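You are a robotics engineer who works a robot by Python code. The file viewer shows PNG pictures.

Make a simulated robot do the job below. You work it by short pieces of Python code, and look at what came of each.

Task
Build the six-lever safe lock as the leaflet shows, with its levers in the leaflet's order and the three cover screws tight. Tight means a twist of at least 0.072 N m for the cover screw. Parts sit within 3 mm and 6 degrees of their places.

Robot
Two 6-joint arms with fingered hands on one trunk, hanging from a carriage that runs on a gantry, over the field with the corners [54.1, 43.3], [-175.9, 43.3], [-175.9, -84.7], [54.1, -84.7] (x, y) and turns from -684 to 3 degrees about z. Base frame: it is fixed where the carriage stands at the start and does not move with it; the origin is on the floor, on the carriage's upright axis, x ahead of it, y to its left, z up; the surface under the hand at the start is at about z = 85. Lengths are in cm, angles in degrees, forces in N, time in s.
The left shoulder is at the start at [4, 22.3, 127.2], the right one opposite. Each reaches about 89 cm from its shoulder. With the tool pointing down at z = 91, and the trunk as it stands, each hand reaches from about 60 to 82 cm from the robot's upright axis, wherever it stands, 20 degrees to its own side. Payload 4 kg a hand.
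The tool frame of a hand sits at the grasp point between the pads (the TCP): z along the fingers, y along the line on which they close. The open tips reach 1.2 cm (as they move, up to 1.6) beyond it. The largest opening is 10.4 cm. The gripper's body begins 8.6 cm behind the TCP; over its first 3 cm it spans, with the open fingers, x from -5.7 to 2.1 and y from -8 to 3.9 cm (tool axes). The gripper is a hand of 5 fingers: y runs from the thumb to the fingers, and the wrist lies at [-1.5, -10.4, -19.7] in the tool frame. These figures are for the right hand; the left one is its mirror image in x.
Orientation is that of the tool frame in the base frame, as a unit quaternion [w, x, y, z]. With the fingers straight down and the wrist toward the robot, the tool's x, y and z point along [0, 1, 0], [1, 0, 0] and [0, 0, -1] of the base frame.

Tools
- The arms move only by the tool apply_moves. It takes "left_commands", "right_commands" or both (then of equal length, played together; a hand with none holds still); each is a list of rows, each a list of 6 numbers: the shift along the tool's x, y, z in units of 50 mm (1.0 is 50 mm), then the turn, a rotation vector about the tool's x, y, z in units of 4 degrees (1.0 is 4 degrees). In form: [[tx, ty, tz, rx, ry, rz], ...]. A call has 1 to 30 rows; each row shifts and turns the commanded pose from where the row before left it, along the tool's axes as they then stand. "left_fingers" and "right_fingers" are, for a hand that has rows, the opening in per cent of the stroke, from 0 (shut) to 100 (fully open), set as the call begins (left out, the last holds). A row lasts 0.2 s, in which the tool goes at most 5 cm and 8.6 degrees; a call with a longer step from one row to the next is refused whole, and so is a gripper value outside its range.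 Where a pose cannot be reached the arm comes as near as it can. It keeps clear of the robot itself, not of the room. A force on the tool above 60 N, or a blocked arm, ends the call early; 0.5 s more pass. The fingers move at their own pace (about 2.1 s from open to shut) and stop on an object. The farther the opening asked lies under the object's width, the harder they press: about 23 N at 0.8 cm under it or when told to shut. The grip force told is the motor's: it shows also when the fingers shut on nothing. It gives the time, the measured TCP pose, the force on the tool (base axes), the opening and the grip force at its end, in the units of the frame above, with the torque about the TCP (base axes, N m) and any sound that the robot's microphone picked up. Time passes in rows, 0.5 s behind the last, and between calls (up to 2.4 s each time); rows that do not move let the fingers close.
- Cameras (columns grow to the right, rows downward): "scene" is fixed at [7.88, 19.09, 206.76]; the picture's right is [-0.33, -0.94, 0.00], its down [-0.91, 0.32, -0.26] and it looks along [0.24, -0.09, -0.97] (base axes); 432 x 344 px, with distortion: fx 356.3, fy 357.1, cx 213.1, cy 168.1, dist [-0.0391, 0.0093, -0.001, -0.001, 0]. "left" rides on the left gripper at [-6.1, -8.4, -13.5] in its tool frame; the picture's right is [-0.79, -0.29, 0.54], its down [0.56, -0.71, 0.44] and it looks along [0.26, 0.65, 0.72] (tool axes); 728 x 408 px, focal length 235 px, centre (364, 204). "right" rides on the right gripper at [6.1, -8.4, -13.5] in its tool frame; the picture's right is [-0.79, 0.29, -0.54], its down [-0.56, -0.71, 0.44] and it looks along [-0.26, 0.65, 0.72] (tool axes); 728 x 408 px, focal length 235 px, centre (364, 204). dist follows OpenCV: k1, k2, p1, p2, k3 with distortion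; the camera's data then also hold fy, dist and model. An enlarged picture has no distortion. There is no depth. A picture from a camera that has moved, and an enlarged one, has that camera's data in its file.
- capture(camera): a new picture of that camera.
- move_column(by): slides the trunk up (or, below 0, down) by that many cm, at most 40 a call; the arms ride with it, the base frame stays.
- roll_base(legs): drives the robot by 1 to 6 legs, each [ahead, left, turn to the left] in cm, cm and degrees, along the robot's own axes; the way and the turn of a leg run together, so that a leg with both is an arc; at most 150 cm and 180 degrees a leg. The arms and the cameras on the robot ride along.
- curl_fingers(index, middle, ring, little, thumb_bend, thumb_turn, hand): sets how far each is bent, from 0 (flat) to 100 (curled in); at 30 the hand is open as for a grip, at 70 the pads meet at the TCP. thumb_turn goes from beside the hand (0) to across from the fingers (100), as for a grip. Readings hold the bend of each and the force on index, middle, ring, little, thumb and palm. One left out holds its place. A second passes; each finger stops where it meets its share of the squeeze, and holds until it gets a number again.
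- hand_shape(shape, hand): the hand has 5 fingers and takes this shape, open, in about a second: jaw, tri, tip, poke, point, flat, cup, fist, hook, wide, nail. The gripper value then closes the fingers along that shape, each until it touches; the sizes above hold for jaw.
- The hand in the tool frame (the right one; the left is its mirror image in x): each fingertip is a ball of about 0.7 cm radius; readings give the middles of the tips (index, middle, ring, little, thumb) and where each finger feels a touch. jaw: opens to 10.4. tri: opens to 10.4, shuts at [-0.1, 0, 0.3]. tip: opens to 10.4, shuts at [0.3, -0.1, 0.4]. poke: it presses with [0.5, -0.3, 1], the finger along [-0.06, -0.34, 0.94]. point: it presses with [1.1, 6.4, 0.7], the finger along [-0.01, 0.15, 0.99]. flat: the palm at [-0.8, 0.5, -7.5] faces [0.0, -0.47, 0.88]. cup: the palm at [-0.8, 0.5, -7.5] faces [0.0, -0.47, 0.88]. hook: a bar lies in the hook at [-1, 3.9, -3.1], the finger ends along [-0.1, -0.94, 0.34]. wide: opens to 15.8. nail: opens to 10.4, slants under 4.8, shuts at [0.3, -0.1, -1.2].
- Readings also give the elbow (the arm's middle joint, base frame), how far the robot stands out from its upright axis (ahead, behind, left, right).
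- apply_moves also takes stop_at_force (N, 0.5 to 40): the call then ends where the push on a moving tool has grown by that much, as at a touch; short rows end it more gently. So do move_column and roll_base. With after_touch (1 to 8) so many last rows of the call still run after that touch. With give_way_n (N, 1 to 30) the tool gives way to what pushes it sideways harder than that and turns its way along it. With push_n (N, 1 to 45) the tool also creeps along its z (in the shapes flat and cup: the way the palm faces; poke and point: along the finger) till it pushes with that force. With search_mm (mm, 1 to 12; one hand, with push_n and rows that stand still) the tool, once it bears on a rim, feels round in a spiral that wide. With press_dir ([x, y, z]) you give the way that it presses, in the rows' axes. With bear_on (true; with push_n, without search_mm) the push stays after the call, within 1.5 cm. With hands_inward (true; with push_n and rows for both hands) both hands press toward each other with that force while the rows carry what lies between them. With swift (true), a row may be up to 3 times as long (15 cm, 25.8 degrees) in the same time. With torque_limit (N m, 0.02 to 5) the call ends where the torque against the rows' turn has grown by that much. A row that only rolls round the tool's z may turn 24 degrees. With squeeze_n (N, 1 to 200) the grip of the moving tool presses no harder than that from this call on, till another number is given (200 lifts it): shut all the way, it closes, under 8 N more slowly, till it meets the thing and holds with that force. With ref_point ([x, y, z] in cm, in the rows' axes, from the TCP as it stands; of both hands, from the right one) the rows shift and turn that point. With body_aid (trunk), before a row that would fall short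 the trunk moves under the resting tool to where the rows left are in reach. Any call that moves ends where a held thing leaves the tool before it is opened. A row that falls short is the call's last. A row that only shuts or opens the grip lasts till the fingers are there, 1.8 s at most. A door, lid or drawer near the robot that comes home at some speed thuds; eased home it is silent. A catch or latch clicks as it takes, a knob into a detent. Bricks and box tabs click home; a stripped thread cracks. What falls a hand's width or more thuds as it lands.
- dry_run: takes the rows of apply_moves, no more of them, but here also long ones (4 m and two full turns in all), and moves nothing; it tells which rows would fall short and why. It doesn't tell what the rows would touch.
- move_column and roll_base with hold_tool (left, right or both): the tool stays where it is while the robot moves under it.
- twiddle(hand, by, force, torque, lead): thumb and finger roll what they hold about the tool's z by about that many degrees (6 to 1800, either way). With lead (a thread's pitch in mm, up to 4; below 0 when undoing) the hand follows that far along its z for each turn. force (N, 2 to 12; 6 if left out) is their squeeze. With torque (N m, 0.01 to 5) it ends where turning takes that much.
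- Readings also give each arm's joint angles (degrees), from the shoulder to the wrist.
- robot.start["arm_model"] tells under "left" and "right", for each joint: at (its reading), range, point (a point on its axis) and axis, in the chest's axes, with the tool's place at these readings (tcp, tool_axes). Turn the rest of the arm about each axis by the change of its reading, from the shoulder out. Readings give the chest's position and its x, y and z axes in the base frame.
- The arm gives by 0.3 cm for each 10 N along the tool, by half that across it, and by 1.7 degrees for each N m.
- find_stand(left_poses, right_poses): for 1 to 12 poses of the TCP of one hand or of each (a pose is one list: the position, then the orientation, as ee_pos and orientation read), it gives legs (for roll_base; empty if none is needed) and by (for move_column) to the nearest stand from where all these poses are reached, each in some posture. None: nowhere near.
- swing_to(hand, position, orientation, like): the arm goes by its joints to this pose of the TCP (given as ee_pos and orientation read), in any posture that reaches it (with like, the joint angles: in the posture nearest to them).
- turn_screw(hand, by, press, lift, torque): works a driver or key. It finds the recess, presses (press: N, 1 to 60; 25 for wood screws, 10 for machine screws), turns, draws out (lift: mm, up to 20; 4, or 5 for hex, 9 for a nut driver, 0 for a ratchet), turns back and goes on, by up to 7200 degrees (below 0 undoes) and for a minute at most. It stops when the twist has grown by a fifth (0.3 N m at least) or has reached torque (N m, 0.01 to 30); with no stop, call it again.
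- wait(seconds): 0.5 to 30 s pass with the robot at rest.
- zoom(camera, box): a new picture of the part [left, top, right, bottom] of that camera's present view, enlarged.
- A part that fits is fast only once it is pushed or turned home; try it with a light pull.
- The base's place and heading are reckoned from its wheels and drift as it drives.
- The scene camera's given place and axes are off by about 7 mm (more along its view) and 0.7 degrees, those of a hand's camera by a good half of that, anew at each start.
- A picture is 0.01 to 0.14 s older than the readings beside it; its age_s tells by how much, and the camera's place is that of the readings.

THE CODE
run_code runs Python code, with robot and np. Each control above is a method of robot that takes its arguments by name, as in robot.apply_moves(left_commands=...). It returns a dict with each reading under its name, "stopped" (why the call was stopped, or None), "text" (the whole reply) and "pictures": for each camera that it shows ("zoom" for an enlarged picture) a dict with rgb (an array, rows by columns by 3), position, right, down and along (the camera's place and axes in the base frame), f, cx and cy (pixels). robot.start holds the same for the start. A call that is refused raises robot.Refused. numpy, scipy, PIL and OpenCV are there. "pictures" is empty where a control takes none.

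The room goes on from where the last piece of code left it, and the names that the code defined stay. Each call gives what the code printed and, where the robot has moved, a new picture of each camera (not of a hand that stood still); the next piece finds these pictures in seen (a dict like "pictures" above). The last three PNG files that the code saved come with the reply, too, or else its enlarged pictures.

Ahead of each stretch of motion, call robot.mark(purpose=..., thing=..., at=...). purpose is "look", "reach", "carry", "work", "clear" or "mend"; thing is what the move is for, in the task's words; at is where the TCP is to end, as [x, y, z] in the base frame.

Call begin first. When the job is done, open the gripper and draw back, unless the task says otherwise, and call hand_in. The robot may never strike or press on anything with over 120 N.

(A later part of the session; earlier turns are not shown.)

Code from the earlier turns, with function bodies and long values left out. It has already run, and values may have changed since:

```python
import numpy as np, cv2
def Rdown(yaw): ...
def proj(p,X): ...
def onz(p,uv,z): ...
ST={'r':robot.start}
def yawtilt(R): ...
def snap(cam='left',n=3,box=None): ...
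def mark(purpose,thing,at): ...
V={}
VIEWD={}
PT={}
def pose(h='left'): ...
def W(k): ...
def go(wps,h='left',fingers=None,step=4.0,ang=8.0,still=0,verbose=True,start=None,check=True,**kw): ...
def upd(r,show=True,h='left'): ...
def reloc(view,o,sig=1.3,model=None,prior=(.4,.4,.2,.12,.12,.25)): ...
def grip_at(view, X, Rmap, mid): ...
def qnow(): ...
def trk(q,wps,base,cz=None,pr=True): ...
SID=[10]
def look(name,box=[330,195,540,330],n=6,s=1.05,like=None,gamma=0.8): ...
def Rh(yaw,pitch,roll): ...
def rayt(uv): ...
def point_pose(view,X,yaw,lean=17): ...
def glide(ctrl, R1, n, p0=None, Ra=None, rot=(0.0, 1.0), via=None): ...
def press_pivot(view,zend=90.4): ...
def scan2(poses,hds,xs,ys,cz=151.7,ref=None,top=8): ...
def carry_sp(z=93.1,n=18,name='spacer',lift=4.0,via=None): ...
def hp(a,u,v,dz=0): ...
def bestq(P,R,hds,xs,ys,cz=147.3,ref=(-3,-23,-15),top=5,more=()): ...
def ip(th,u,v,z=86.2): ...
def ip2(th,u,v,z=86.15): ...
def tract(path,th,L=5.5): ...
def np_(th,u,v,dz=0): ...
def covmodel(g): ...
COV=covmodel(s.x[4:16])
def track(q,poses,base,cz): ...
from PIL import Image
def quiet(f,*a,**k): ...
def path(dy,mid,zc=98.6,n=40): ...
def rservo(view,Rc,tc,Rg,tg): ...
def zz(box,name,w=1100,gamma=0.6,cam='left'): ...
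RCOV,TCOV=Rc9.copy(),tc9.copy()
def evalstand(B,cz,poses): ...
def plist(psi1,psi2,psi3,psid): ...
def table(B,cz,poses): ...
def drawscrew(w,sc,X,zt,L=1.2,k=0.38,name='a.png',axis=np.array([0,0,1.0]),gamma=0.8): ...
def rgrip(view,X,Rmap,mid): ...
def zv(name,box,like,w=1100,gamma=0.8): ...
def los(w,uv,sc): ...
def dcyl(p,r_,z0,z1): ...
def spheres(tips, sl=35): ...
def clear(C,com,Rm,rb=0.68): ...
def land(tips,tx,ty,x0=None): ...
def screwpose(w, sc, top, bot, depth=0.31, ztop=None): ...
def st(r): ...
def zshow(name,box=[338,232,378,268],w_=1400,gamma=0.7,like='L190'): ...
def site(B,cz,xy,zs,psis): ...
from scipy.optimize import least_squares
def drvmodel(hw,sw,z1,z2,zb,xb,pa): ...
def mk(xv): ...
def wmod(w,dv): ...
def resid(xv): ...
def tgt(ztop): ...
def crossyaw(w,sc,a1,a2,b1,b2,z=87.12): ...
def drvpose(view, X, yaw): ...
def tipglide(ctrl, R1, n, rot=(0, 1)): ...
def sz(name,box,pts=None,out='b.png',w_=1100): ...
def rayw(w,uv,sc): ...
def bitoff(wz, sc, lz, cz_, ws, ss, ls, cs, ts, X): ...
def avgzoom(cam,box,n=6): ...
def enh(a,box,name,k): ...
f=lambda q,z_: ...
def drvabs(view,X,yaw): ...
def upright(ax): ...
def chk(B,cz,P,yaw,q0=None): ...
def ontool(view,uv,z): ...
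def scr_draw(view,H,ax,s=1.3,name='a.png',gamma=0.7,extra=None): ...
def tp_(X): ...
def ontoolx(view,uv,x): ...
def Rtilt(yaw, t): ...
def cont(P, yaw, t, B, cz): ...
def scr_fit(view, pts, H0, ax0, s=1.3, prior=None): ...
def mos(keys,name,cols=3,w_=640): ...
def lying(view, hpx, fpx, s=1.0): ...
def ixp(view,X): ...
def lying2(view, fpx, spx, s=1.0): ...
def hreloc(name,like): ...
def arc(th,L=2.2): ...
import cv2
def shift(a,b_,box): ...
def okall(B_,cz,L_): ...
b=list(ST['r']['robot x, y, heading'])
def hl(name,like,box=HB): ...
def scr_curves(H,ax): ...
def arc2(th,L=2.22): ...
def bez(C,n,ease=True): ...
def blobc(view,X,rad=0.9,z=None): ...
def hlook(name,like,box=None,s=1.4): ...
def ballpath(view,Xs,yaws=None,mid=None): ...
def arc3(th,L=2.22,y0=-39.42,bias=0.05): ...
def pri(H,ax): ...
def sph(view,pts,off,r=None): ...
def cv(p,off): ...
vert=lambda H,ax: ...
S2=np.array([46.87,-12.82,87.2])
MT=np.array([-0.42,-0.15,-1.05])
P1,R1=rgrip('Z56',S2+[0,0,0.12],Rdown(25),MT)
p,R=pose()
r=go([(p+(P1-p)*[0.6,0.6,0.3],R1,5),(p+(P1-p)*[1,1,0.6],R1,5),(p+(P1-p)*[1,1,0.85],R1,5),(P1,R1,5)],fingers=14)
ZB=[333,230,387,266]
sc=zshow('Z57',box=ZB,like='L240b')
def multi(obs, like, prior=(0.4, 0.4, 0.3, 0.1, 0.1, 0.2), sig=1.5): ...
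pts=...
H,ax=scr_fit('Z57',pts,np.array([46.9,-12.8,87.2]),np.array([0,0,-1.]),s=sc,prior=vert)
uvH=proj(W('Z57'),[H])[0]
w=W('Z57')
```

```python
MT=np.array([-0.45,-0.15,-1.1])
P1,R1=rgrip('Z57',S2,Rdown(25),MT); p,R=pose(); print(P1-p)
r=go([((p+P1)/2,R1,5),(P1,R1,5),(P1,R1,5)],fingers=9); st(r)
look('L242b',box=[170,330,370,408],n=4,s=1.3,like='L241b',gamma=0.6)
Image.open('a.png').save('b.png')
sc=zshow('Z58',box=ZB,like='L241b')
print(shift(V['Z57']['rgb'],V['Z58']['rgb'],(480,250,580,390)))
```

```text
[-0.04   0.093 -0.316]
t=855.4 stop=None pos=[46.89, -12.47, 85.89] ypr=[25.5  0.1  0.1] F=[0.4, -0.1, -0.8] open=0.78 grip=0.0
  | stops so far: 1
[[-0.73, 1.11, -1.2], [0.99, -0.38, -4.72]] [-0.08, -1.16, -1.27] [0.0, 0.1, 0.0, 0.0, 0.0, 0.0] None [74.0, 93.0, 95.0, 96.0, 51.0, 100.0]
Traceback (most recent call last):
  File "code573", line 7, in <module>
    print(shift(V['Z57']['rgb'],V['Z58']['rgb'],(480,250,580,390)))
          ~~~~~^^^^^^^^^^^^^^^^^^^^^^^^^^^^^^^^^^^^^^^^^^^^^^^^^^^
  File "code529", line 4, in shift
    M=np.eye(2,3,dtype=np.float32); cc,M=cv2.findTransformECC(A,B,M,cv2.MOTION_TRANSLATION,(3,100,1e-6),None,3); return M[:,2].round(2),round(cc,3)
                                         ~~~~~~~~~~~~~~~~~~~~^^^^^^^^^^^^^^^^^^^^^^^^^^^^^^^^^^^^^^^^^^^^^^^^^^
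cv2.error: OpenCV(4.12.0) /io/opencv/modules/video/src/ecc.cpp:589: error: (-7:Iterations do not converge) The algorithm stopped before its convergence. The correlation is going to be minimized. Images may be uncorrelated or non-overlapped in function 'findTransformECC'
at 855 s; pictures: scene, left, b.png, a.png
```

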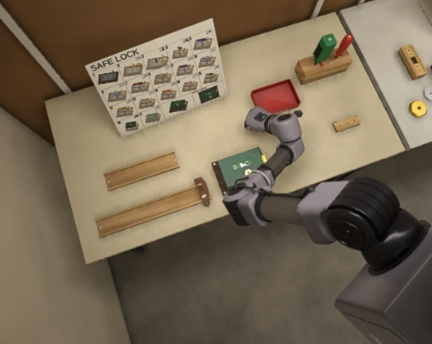

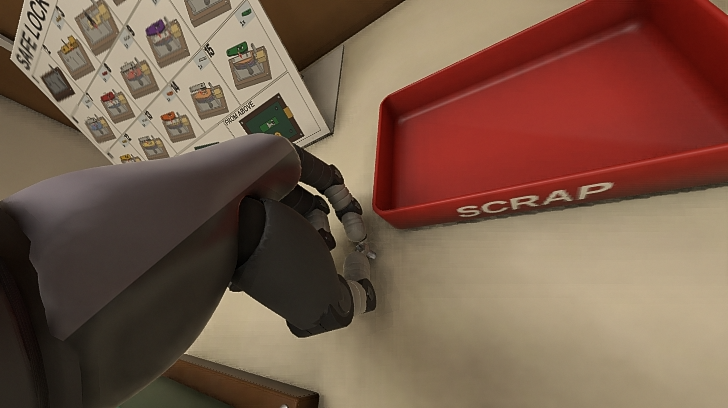

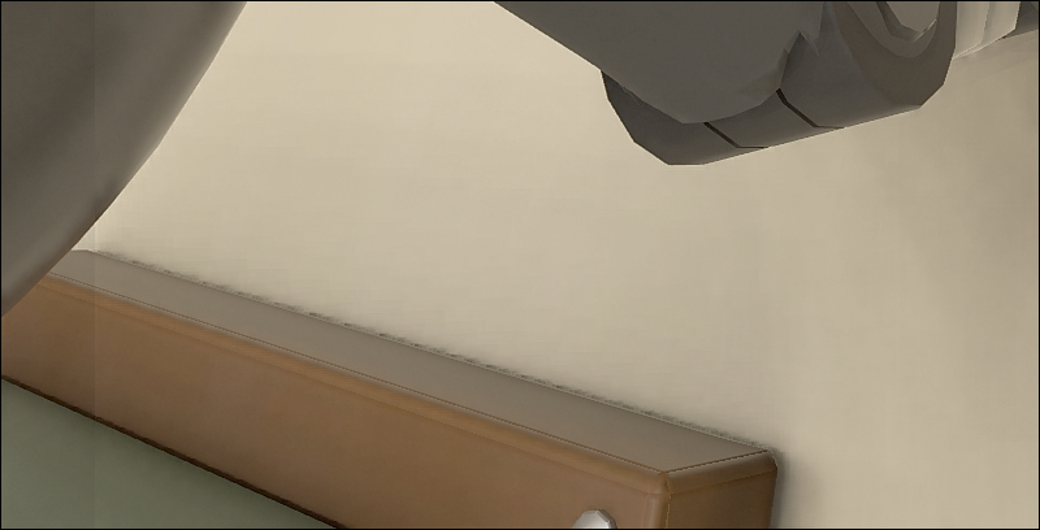

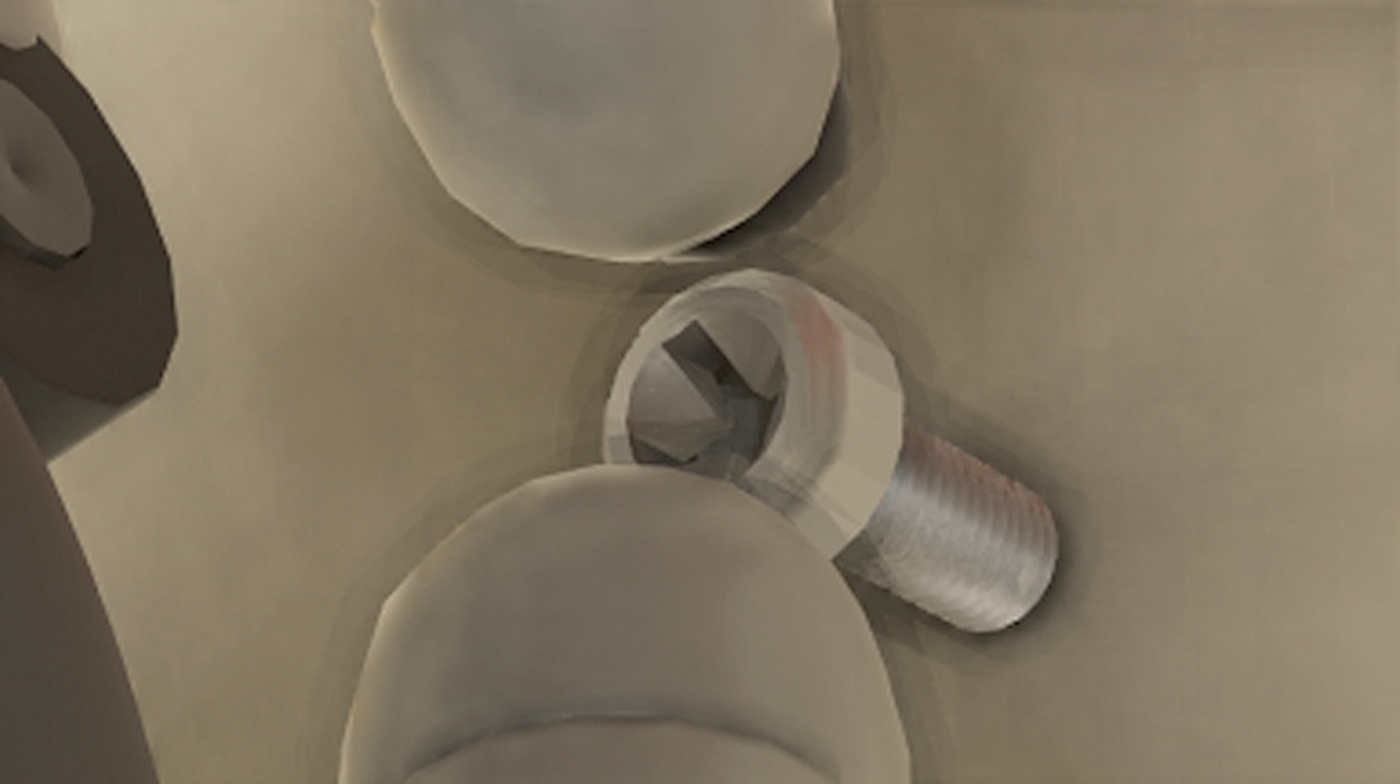

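```python
pts={0:[(627,425),(655,350),(695,320),(742,311),(782,360),(781,415)],2:[(603,440),(617,372),(672,298),(750,269)],3:[(903,400),(897,465),(865,525),(833,558),(875,340)],5:[(1056,525),(1055,572),(1025,615),(985,632)],'sh':[(915,427),(1030,495),(850,570),(940,616)]}
H,ax=scr_fit('Z58',pts,np.array([46.9,-12.8,87.2]),np.array([0,0,-1.]),s=sc,prior=vert); print(H.round(3))
uvH=proj(W('Z58'),[H])[0]; print(uvH*sc)
multi([('L242b',PT['bdFRb'],np.array((770,449))/1.3),('L242b',PT['bdFLb'],np.array((90,250))/1.3),('L242b',PT['bdFRt'],np.array((667,472))/1.3),('Z58',S2,uvH)],'L241b',sig=1.0)
w=W('Z58'); print(w['tp'], 'head in tool', (w['tR'].T@(S2-w['tp'])).round(2))
for y_ in (-0.1,-0.15,-0.2):
    o,d=rayw(w,uvH,1.0); o=w['tR'].T@(o-w['tp']); d=w['tR'].T@d; print((o+d*(y_-o[1])/d[1]).round(2))
```

```text
rms 1.4 in tool [-0.5  -0.08 -1.13] [0. 0. 1.]
[ 46.861 -12.701  87.222]
[706.868 402.708]
multi [-0.132  0.048  0.081 -0.169  0.048 -0.477] res [ 2.5  0.4 -0.1  0.1 -2.4 -0.9  0.2  0.5]
[ 46.76  -12.283  86.008] head in tool [-0.53 -0.13 -1.19]
[-0.52 -0.1  -1.16]
[-0.55 -0.15 -1.24]
[-0.59 -0.2  -1.32]
at 855 s; pictures: none, as the robot has not moved
```

```python
mark('reach','cover screw',pose()[0])
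r=upd(robot.apply_moves(left_commands=[[0]*6]*3,left_fingers=0,squeeze_n=1.5)); st(r)
sc=zshow('Z59',box=ZB,like='Z58')
```

```text
t=856.4 stop=None pos=[46.92, -12.47, 85.94] ypr=[25.5  0.1  0.1] F=[-0.03, -0.1, 0.91] open=0.43 grip=1.9
  | left_touch: [[-0.43, 0.35, -0.8], -, -, -, [-0.29, -0.49, -0.69]]
  | stops so far: 1
[[-0.67, 0.82, -1.23], [0.98, -0.41, -4.98]] [-0.11, -0.94, -1.34] [1.5, 0.1, 0.0, 0.0, 1.5, 0.0] [[-0.43, 0.35, -0.8], None, None, None, [-0.29, -0.49, -0.69]] [75.0, 94.0, 96.0, 98.0, 53.0, 100.0]
at 856 s; pictures: scene, left, a.png
```

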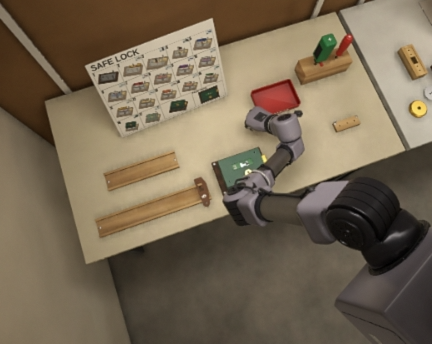

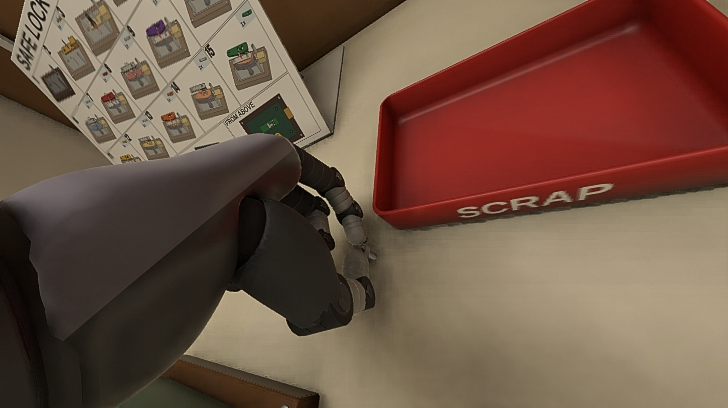

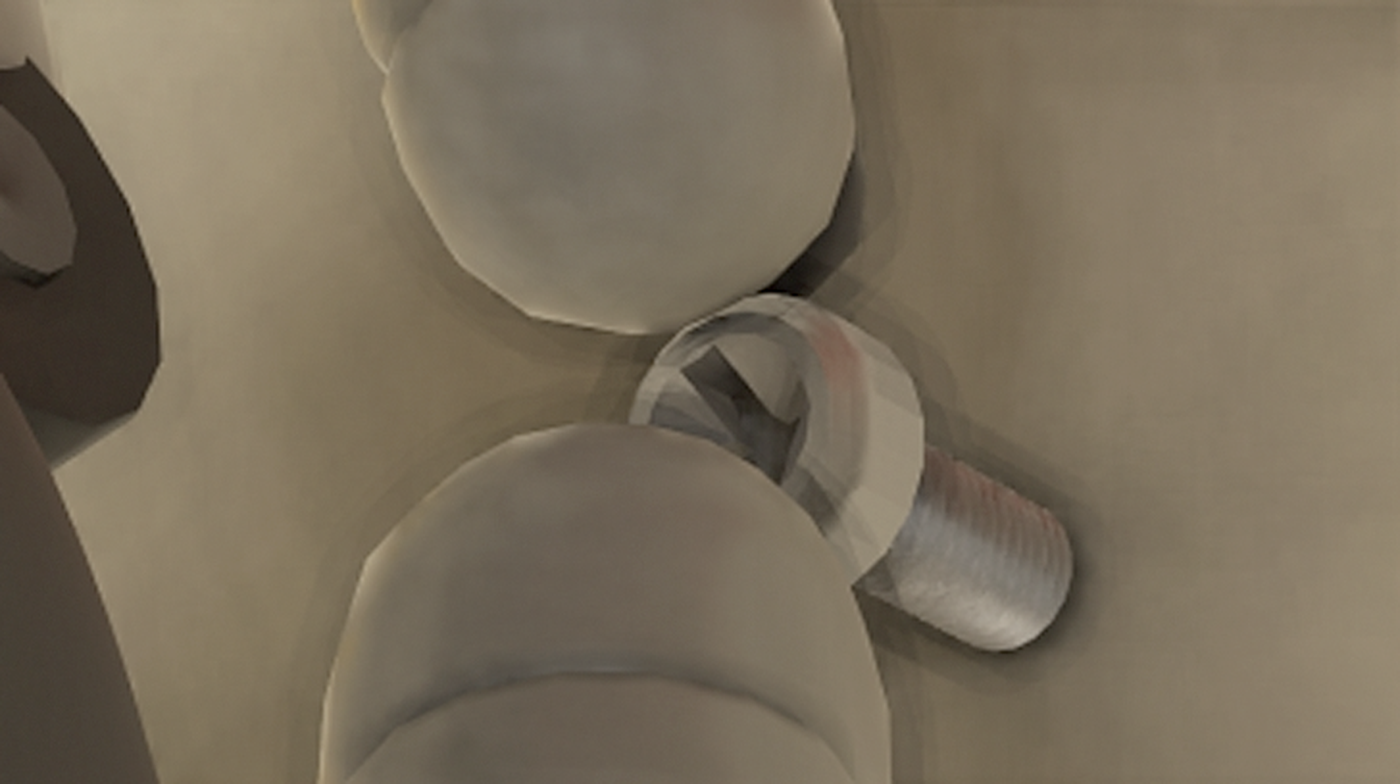

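```python
p,R=pose()
mark('carry','cover screw',[36.2,-6.0,93.5])
r=go([(p+[0,0,z],R,5) for z in (0.08,0.2,0.4,0.8,1.5)]); st(r)
sc=zshow('Z60',box=ZB,like='Z58')
```

```text
t=857.9 stop=None pos=[46.96, -12.45, 87.43] ypr=[25.5  0.1  0.1] F=[-0.3, -0.1, -0.1] open=0.4 grip=1.3
  | left_touch: [[-0.51, 0.3, -0.56], -, -, -, [-0.39, -0.5, -0.57]]
  | stops so far: 1
[[-0.67, 0.82, -1.23], [1.0, -0.42, -4.96]] [0.01, -1.04, -1.28] [1.1, 0.2, 0.0, 0.1, 1.1, 0.0] [[-0.51, 0.3, -0.56], None, None, None, [-0.39, -0.5, -0.57]] [75.0, 95.0, 97.0, 98.0, 53.0, 100.0]
at 858 s; pictures: scene, left, a.png
```

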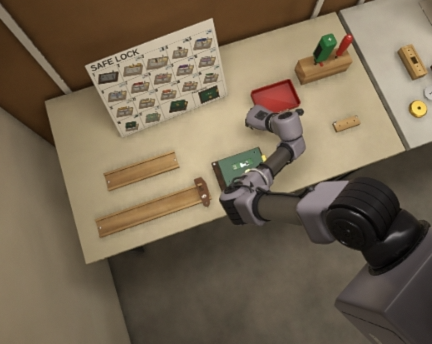

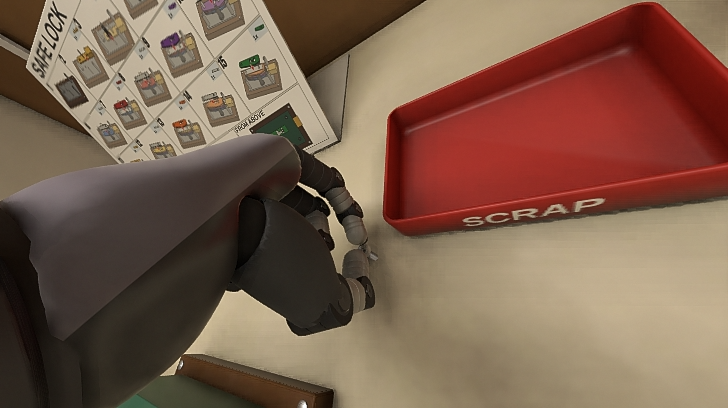

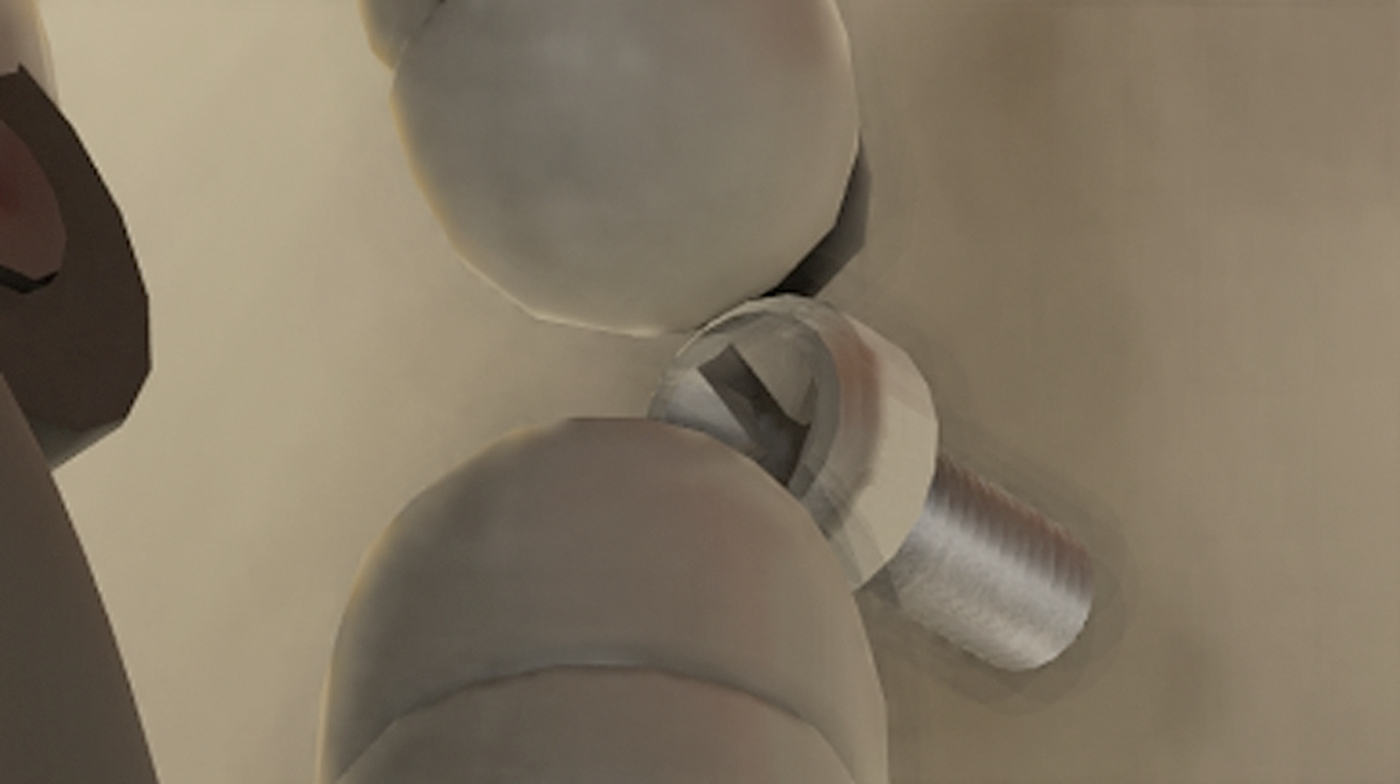

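```python
pts={0:[(700,372),(733,345),(775,335),(812,375),(810,428)],2:[(648,412),(680,350),(720,315),(785,293)],3:[(937,425),(933,480),(900,550),(858,590),(905,352)],5:[(1092,570),(1088,615),(1060,655),(1025,670)],'sh':[(945,455),(1060,528),(870,590),(980,655)]}
w=W('Z60')
for y_ in (-0.12,-0.2,-0.16):
    pr=lambda H,ax:[((w['tR'].T@(H-w['tp']))[1]-y_)*500]
    H,ax=scr_fit('Z60',pts,w['tp']+w['tR']@np.array([-0.45,y_,-1.0]),w['tR'][:,2],s=sc,prior=pr)
    FT=w['tR'].T@(H+1.75*ax-w['tp']); print('foot',FT.round(2))
scr_draw('Z60',H,ax,s=sc)
HT={k:RCOV@COV[k]+TCOV for k in COV}; print({k:HT[k].round(2).tolist() for k in ('PF','PN','PL','kFR','kNR','wiFR','wiNR')})
P1,R1=grip_at('Z60',HT['PF']+[0,0,0.7],Rdown(25),FT); p,R=pose(); print(p,P1)
wps=glide([p+[0,0,8.0],P1+[4,-3,2.5],P1+[0,0,0.8],P1],R1,9)
for P,R_,_ in wps: print((P+R_@FT).round(1),(P+R_@np.array([0,-4,-1.3])).round(1))
trk(qnow(),wps,b)
```

```text
rms 1.8 in tool [-0.52 -0.12 -0.98] [ 0.01 -0.03  1.  ]
foot [-0.51 -0.17  0.77]
rms 1.7 in tool [-0.57 -0.2  -1.1 ] [ 0.01 -0.02  1.  ]
foot [-0.56 -0.24  0.65]
rms 1.8 in tool [-0.55 -0.16 -1.04] [ 0.01 -0.03  1.  ]
foot [-0.53 -0.21  0.71]
{'PF': [36.24, -6.28, 92.18], 'PN': [29.47, -6.4, 92.19], 'PL': [29.55, 5.1, 92.25], 'kFR': [37.46, -7.95, 92.17], 'kNR': [27.99, -7.89, 92.19], 'wiFR': [34.75, -4.49, 92.19], 'wiNR': [32.71, -4.48, 92.19]}
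[ 46.916 -12.471  87.438] [36.272 -5.866 93.518]
[ 46.8 -13.   88.3] [ 43.2 -14.1  90.3]
[ 46.2 -12.6  90.6] [ 42.5 -13.8  92.6]
[ 44.6 -11.7  92.6] [ 41.  -12.9  94.6]
[ 42.4 -10.4  93.8] [ 38.7 -11.5  95.8]
[40.  -8.9 94.1] [ 36.3 -10.   96.1]
[38.  -7.6 93.8] [34.3 -8.8 95.8]
[36.8 -6.8 93.4] [33.2 -8.  95.4]
[36.4 -6.5 93. ] [32.7 -7.6 95. ]
[36.3 -6.4 92.8] [32.7 -7.6 94.8]
q [-47.  33. 116. -12. -79. 116.] margin 19 J2min 32 err 0.00 ymax 18 maxstep 7
at 858 s; pictures: a.png
```

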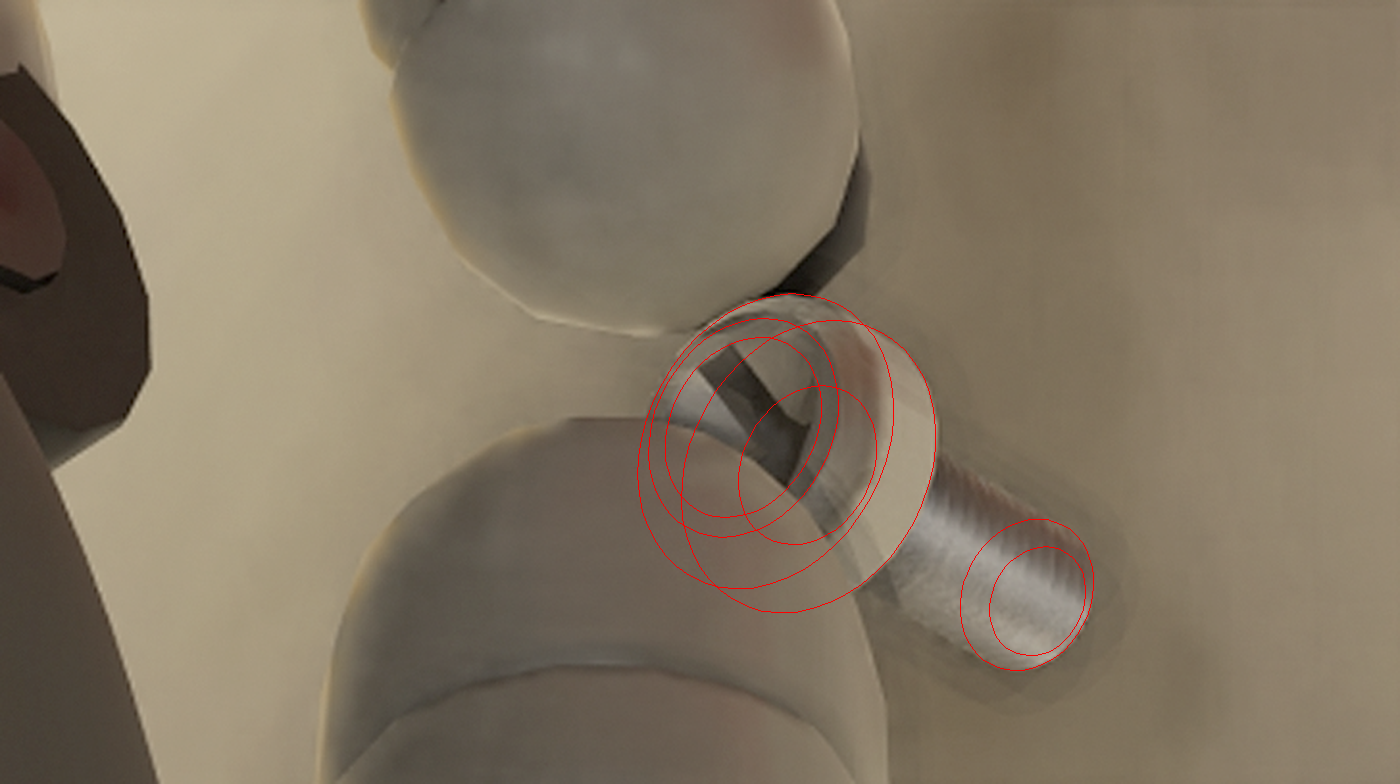

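```python
mark('carry','cover screw',P1)
r=go(wps); st(r)
look('L243',box=[335,190,470,330],n=4,s=1.4,like='Z58',gamma=0.6)
w=W('L243'); print({k:(proj(w,[HT[k]])[0]*1.4).round(0).tolist() for k in ('PF','PN','kFR','kNR','wiFR','wiNR')})
Image.open('a.png').save('b.png')
ZC=[345,235,399,271]
sc=zshow('Z61',box=ZB,like='Z58')
```

```text
t=859.9 stop=None pos=[36.25, -5.84, 93.62] ypr=[25.5  0.   0. ] F=[0.0, -0.3, 0.2] open=0.35 grip=1.7
  | left_touch: [[-0.5, 0.33, -0.62], -, -, -, [-0.44, -0.52, -0.51]]
  | stops so far: 1
[[-0.67, 0.82, -1.23], [1.0, -0.42, -4.96]] [0.01, -1.04, -1.28] [0.8, 0.0, 0.1, 0.0, 0.9, 0.1] [[-0.5, 0.33, -0.62], None, None, None, [-0.44, -0.52, -0.51]] [75.0, 95.0, 97.0, 98.0, 53.0, 100.0]
{'PF': [256.0, 398.0], 'PN': [239.0, 1035.0], 'kFR': [374.0, 293.0], 'kNR': [370.0, 1253.0], 'wiFR': [132.0, 521.0], 'wiNR': [117.0, 691.0]}
at 860 s; pictures: scene, left, b.png, a.png
```

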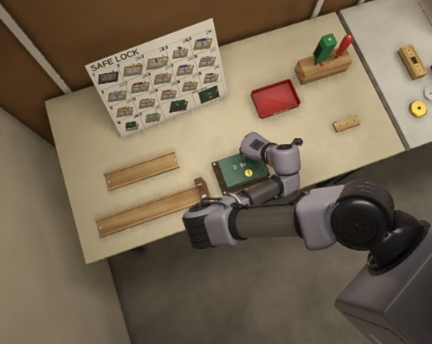

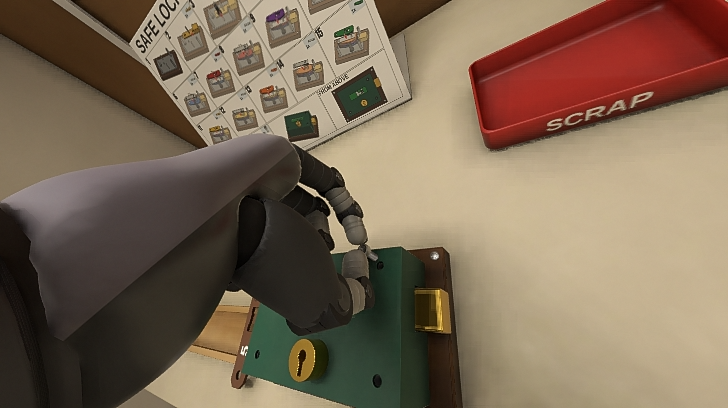

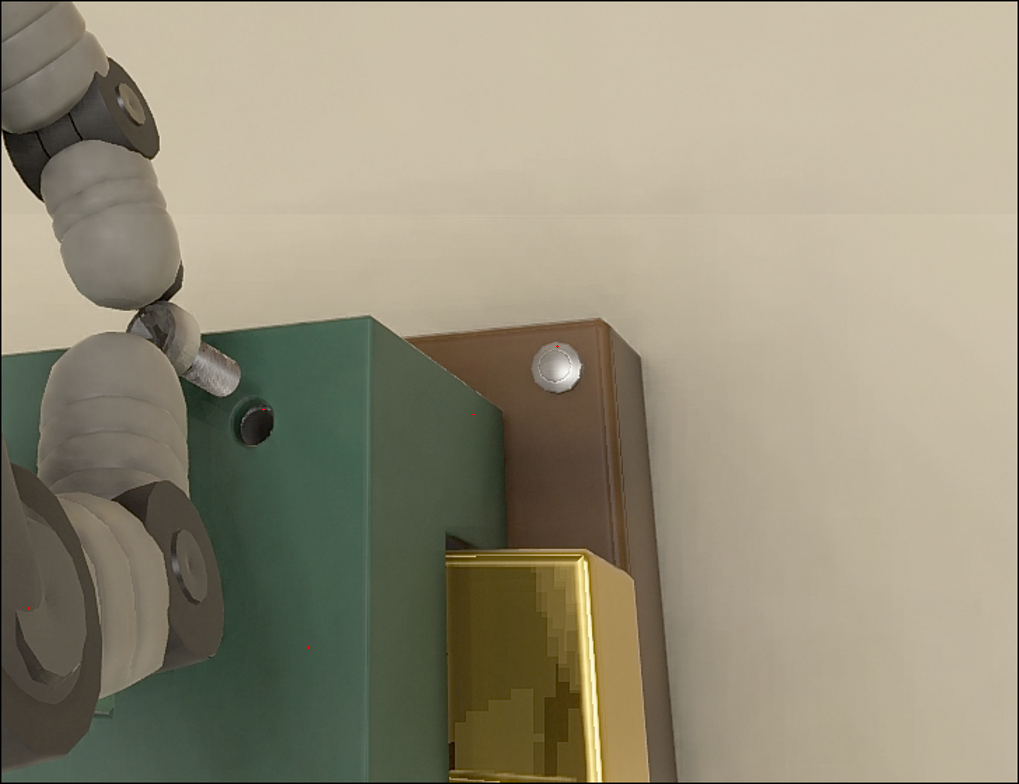

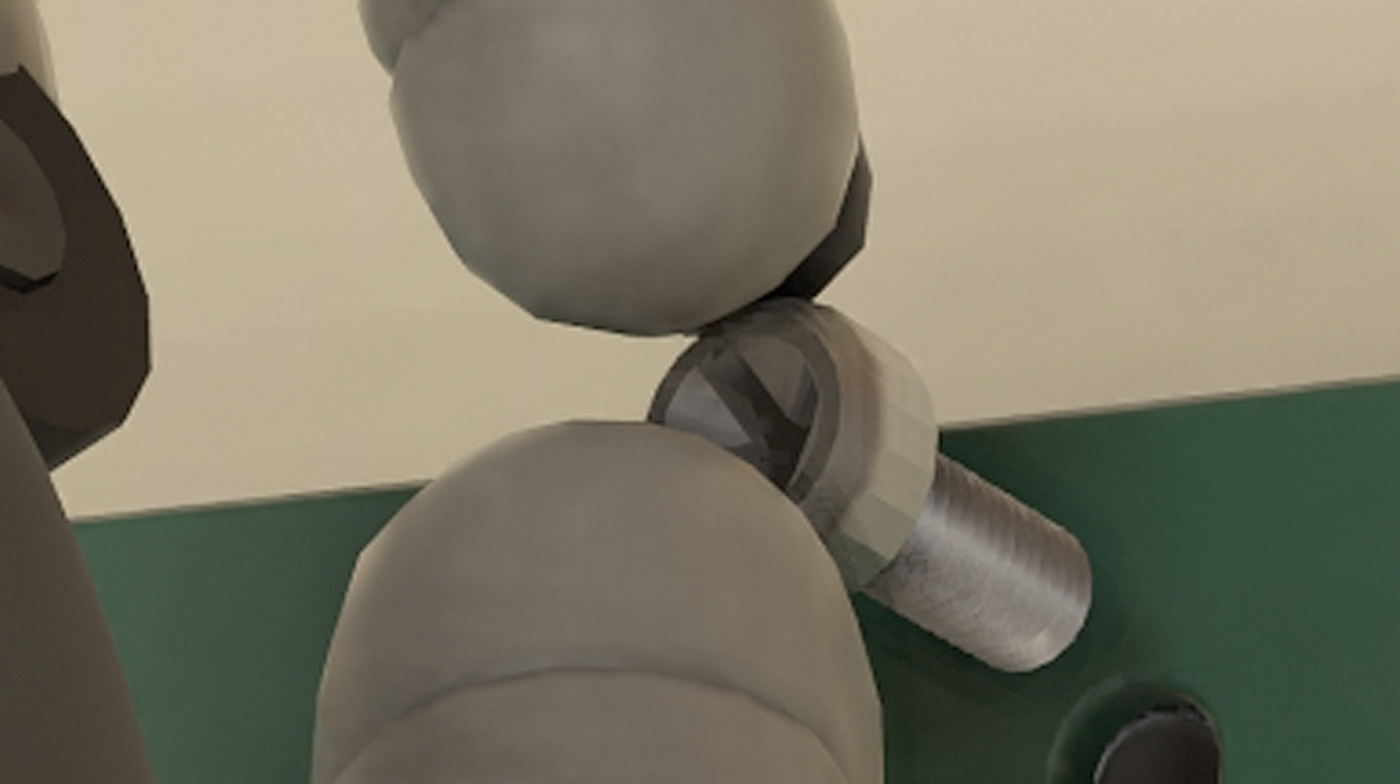

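```python
ZH=[360,244,400,274]
sc=zshow('Z62',box=ZH,like='Z58'); Image.open('a.png').save('c.png')
look('L243b',box=[240,335,410,408],n=4,s=1.4,like='Z58',gamma=0.55)
w=W('L243b'); print({k:(proj(w,[HT[k]])[0]*1.4).round(0).tolist() for k in ('PL','PN','kNL','kNR','boss')})
```

```text
{'PL': [100.0, 251.0], 'PN': [771.0, 386.0], 'kNL': [11.0, 356.0], 'kNR': [902.0, 604.0], 'boss': [348.0, 268.0]}
at 860 s; pictures: c.png, a.png
```

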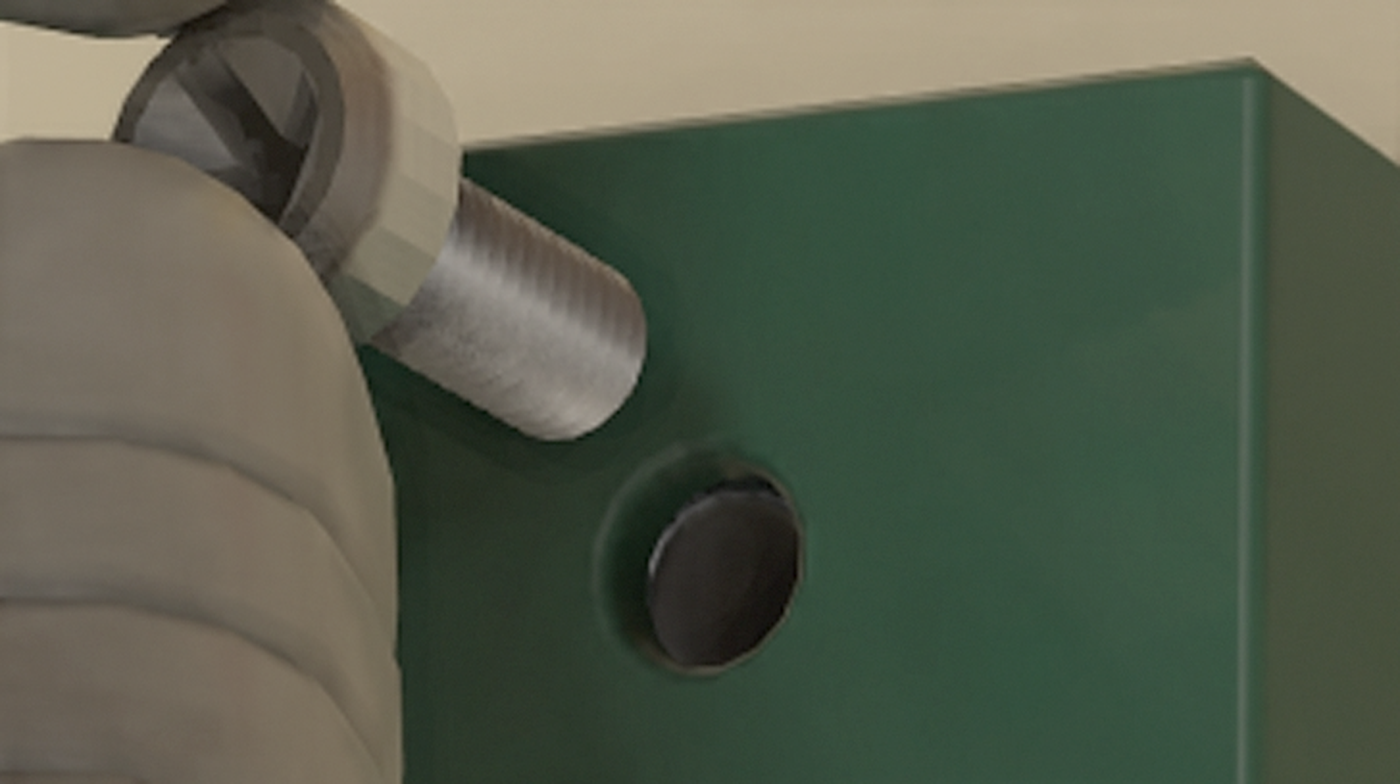

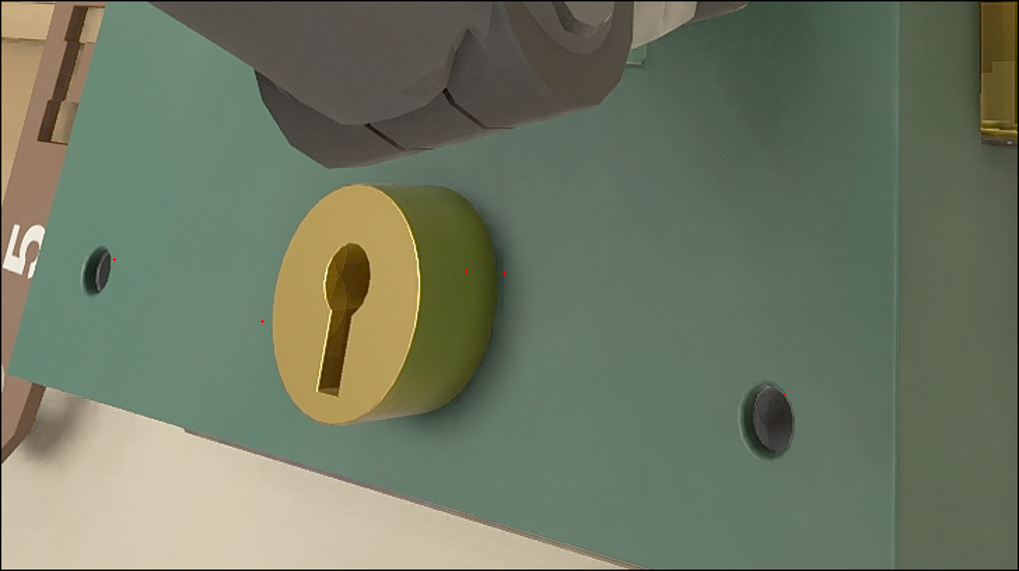

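```python
sc=1400/728
obs=[('Z62',HT['PF'],np.array((700,560))/sc),('Z62',HT['kFR'],np.array((1252,62))/sc),
('L243b',HT['PN'],np.array((768,419.5))/1.4),('L243b',HT['PL'],np.array((96.5,270.5))/1.4),('L243b',HT['kNL'],np.array((8,374))/1.4),('L243b',HT['boss'],np.array((346,302))/1.4),('L243',PT['wFR'],np.array((556,367))/1.4)]
multi(obs,'Z58',prior=(0.5,0.5,0.3,0.3,0.3,0.5),sig=1.5)
VIEWD['Z61']=VIEWD['Z62'].copy()
w=W('Z62'); print(w['tp'],yawtilt(w['tR']))
Xh=onz(w,np.array((700,560))/sc,HT['PF'][2])[0]; print('hole in tool',(w['tR'].T@(Xh-w['tp'])).round(3),'foot',FT.round(3))
print('foot in map',(w['tp']+w['tR']@FT).round(3),'hole',Xh.round(3))
a=np.linspace(0,2*np.pi,49); circ=lambda X,r_: X+r_*np.c_[np.cos(a),np.sin(a),0*a]
HS=w['tR'].T@(H-W('Z60')['tp']); AXS=W('Z60')['tR'].T@ax; HS=W('Z60')['tR'].T@(H-W('Z60')['tp'])
scr_draw('Z62',w['tp']+w['tR']@HS,w['tR']@AXS,s=sc,extra=[circ(Xh,0.33),circ(Xh,0.29),circ(Xh-[0,0,0.3],0.25)]); print(pose(),ST['r']['clock'])
```

```text
multi [ 0.188 -0.006  0.116 -0.168  0.475 -0.268] res [ 0.8  0.2  1.2  1.5 -0.4  0.2  0.4  1.2  0.3  1.6 -1.8 -3.4 -0.1 -0.8]
[36.57  -5.756 93.676] [25.194  0.535  0.198]
hole in tool [-0.328 -0.499  1.503] foot [-0.533 -0.206  0.711]
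foot in map [36.604 -6.326 92.966] hole [36.244 -6.267 92.177]
(array([36.382, -5.75 , 93.561]), array([[-0.43 ,  0.903, -0.002],
       [ 0.903,  0.43 ,  0.002],
       [ 0.003, -0.001, -1.   ]])) 859.9
at 860 s; pictures: a.png
```

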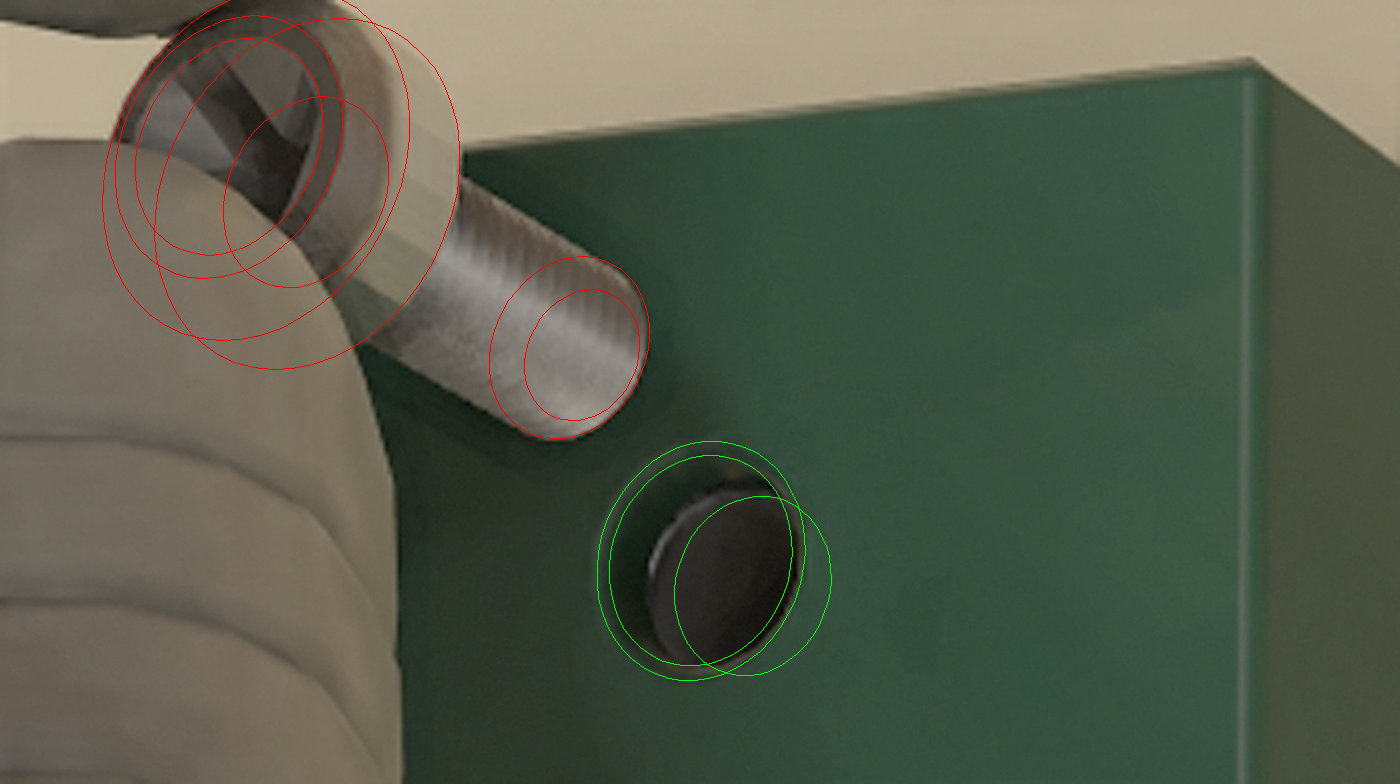

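```python
def tm(vref,uv,vnew,guess,hw=28,sr=45):
    A=cv2.GaussianBlur(V[vref]['rgb'].astype(np.float32),(0,0),0.7); B=cv2.GaussianBlur(V[vnew]['rgb'].astype(np.float32),(0,0),0.7)
    x,y=int(round(uv[0])),int(round(uv[1])); x0,y0=max(0,x-hw),max(0,y-hw); T=A[y0:y+hw+1,x0:x+hw+1]
    gx,gy=int(round(guess[0]))-(x-x0),int(round(guess[1]))-(y-y0); sx,sy=max(0,gx-sr),max(0,gy-sr)
    S_=B[sy:gy+T.shape[0]+sr,sx:gx+T.shape[1]+sr]
    if S_.shape[0]<T.shape[0]+3 or S_.shape[1]<T.shape[1]+3: return None,0
    m=cv2.matchTemplate(S_,T,cv2.TM_CCOEFF_NORMED); _,mx,_,(i,j)=cv2.minMaxLoc(m)
    if not(0<i<m.shape[1]-1 and 0<j<m.shape[0]-1): return None,0
    di=0.5*(m[j,i-1]-m[j,i+1])/(m[j,i-1]-2*mx+m[j,i+1]); dj=0.5*(m[j-1,i]-m[j+1,i])/(m[j-1,i]-2*mx+m[j+1,i])
    return np.array([sx+i+di-x0+uv[0],sy+j+dj-y0+uv[1]]),mx
BOXES={'Z62':ZH,'L243':[335,190,470,330],'L243b':[240,335,410,408]}
def retrack(obs,tag,prior=(0.4,0.4,0.3,0.08,0.08,0.15),skip=()):
    new={}; out=[]
    for v in dict.fromkeys(o[0] for o in obs):
        n_=v.split('_')[0]+'_'+tag; new[v]=n_; bx=BOXES[v.split('_')[0]]
        if v.startswith('Z'): zv(n_,bx,v)
        else:
            V[n_]=snap('left',3,box=bx); V[n_]['stand']=SID[0]; VIEWD[n_]=VIEWD[v].copy()
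    for i,(v,X,uv) in enumerate(obs):
        if i in skip: continue
        g=proj(W(new[v]),[X])[0]; z=v.startswith('Z')
        u,mx=tm(v,uv,new[v],g,hw=40 if z else 30,sr=70 if z else 25)
        if u is not None and mx>0.8: out.append((new[v],X,u))
        else: print('lost',i,round(mx,2))
    x=multi(out,obs[0][0],prior=prior,sig=1.0)
    for n_ in new.values(): VIEWD[n_]=x.copy()
    return out,new
# make the reference pixels consistent with the fitted pose
REF=[(v,X,proj(W(v),[X])[0]) for v,X,uv in obs]; HPF=Xh.copy()
P1,R1=rgrip('Z62',HPF+[0,0,0.27],W('Z62')['tR'],FT); p,R=pose(); print(P1-p)
mark('carry','cover screw',P1)
r=go([(p+(P1-p)*[0.8,0.8,0.4],R,5),(P1,R,5),(P1,R,5)]); st(r)
o2,new=retrack(REF,'b',skip=(0,))
def showins(vz,HOLE):
    w=W(vz); print('hole in tool',(w['tR'].T@(HOLE-w['tp'])).round(3),'foot',FT.round(3),'foot-hole (map)',(w['tp']+w['tR']@FT-HOLE).round(3))
    scr_draw(vz,w['tp']+w['tR']@HS,w['tR']@AXS,s=sc,gamma=0.6,extra=[circ(HOLE,0.33)])
showins(new['Z62'],HPF)
```

```text
[-0.356  0.06  -0.521]
t=860.6 stop=None pos=[35.89, -5.92, 93.1] ypr=[25.5  0.1  0.1] F=[0.1, 1.0, -0.1] open=0.35 grip=1.9
  | left_touch: [[-0.54, 0.31, -0.67], -, -, -, [-0.41, -0.47, -0.54]]
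  | stops so far: 1
[[-0.67, 0.82, -1.23], [1.0, -0.42, -4.96]] [0.01, -1.04, -1.28] [0.8, 0.1, 0.0, 0.0, 0.9, 0.0] [[-0.54, 0.31, -0.67], None, None, None, [-0.41, -0.47, -0.54]] [75.0, 95.0, 97.0, 98.0, 53.0, 100.0]
lost 1 0
lost 2 0.74
lost 3 0.78
lost 4 0.37
lost 5 0.74
lost 6 0.68
Traceback (most recent call last):
  File "code581", line 33, in <module>
    o2,new=retrack(REF,'b',skip=(0,))
           ~~~~~~~^^^^^^^^^^^^^^^^^^^
  File "code581", line 25, in retrack
    x=multi(out,obs[0][0],prior=prior,sig=1.0)
  File "code572", line 8, in multi
    o=least_squares(res,d0); rr=res(o.x); print('multi',o.x.round(3),'res',np.round(rr[:-6]*sig,1)); return o.x
  File "code572", line 7, in res
    return np.r_[np.concatenate([(proj(ws[v],[X])[0]-np.array(uv))/ws[v]['f']*1000/sig for v,X,uv in obs]),(x-d0)/np.array(prior)]
                 ~~~~~~~~~~~~~~^^^^^^^^^^^^^^^^^^^^^^^^^^^^^^^^^^^^^^^^^^^^^^^^^^^^^^^^^^^^^^^^^^^^^^^^^^^
ValueError: need at least one array to concatenate
at 861 s; pictures: scene, left, 3876_zoom.png, 3878_zoom.png, 3879_zoom.png
```

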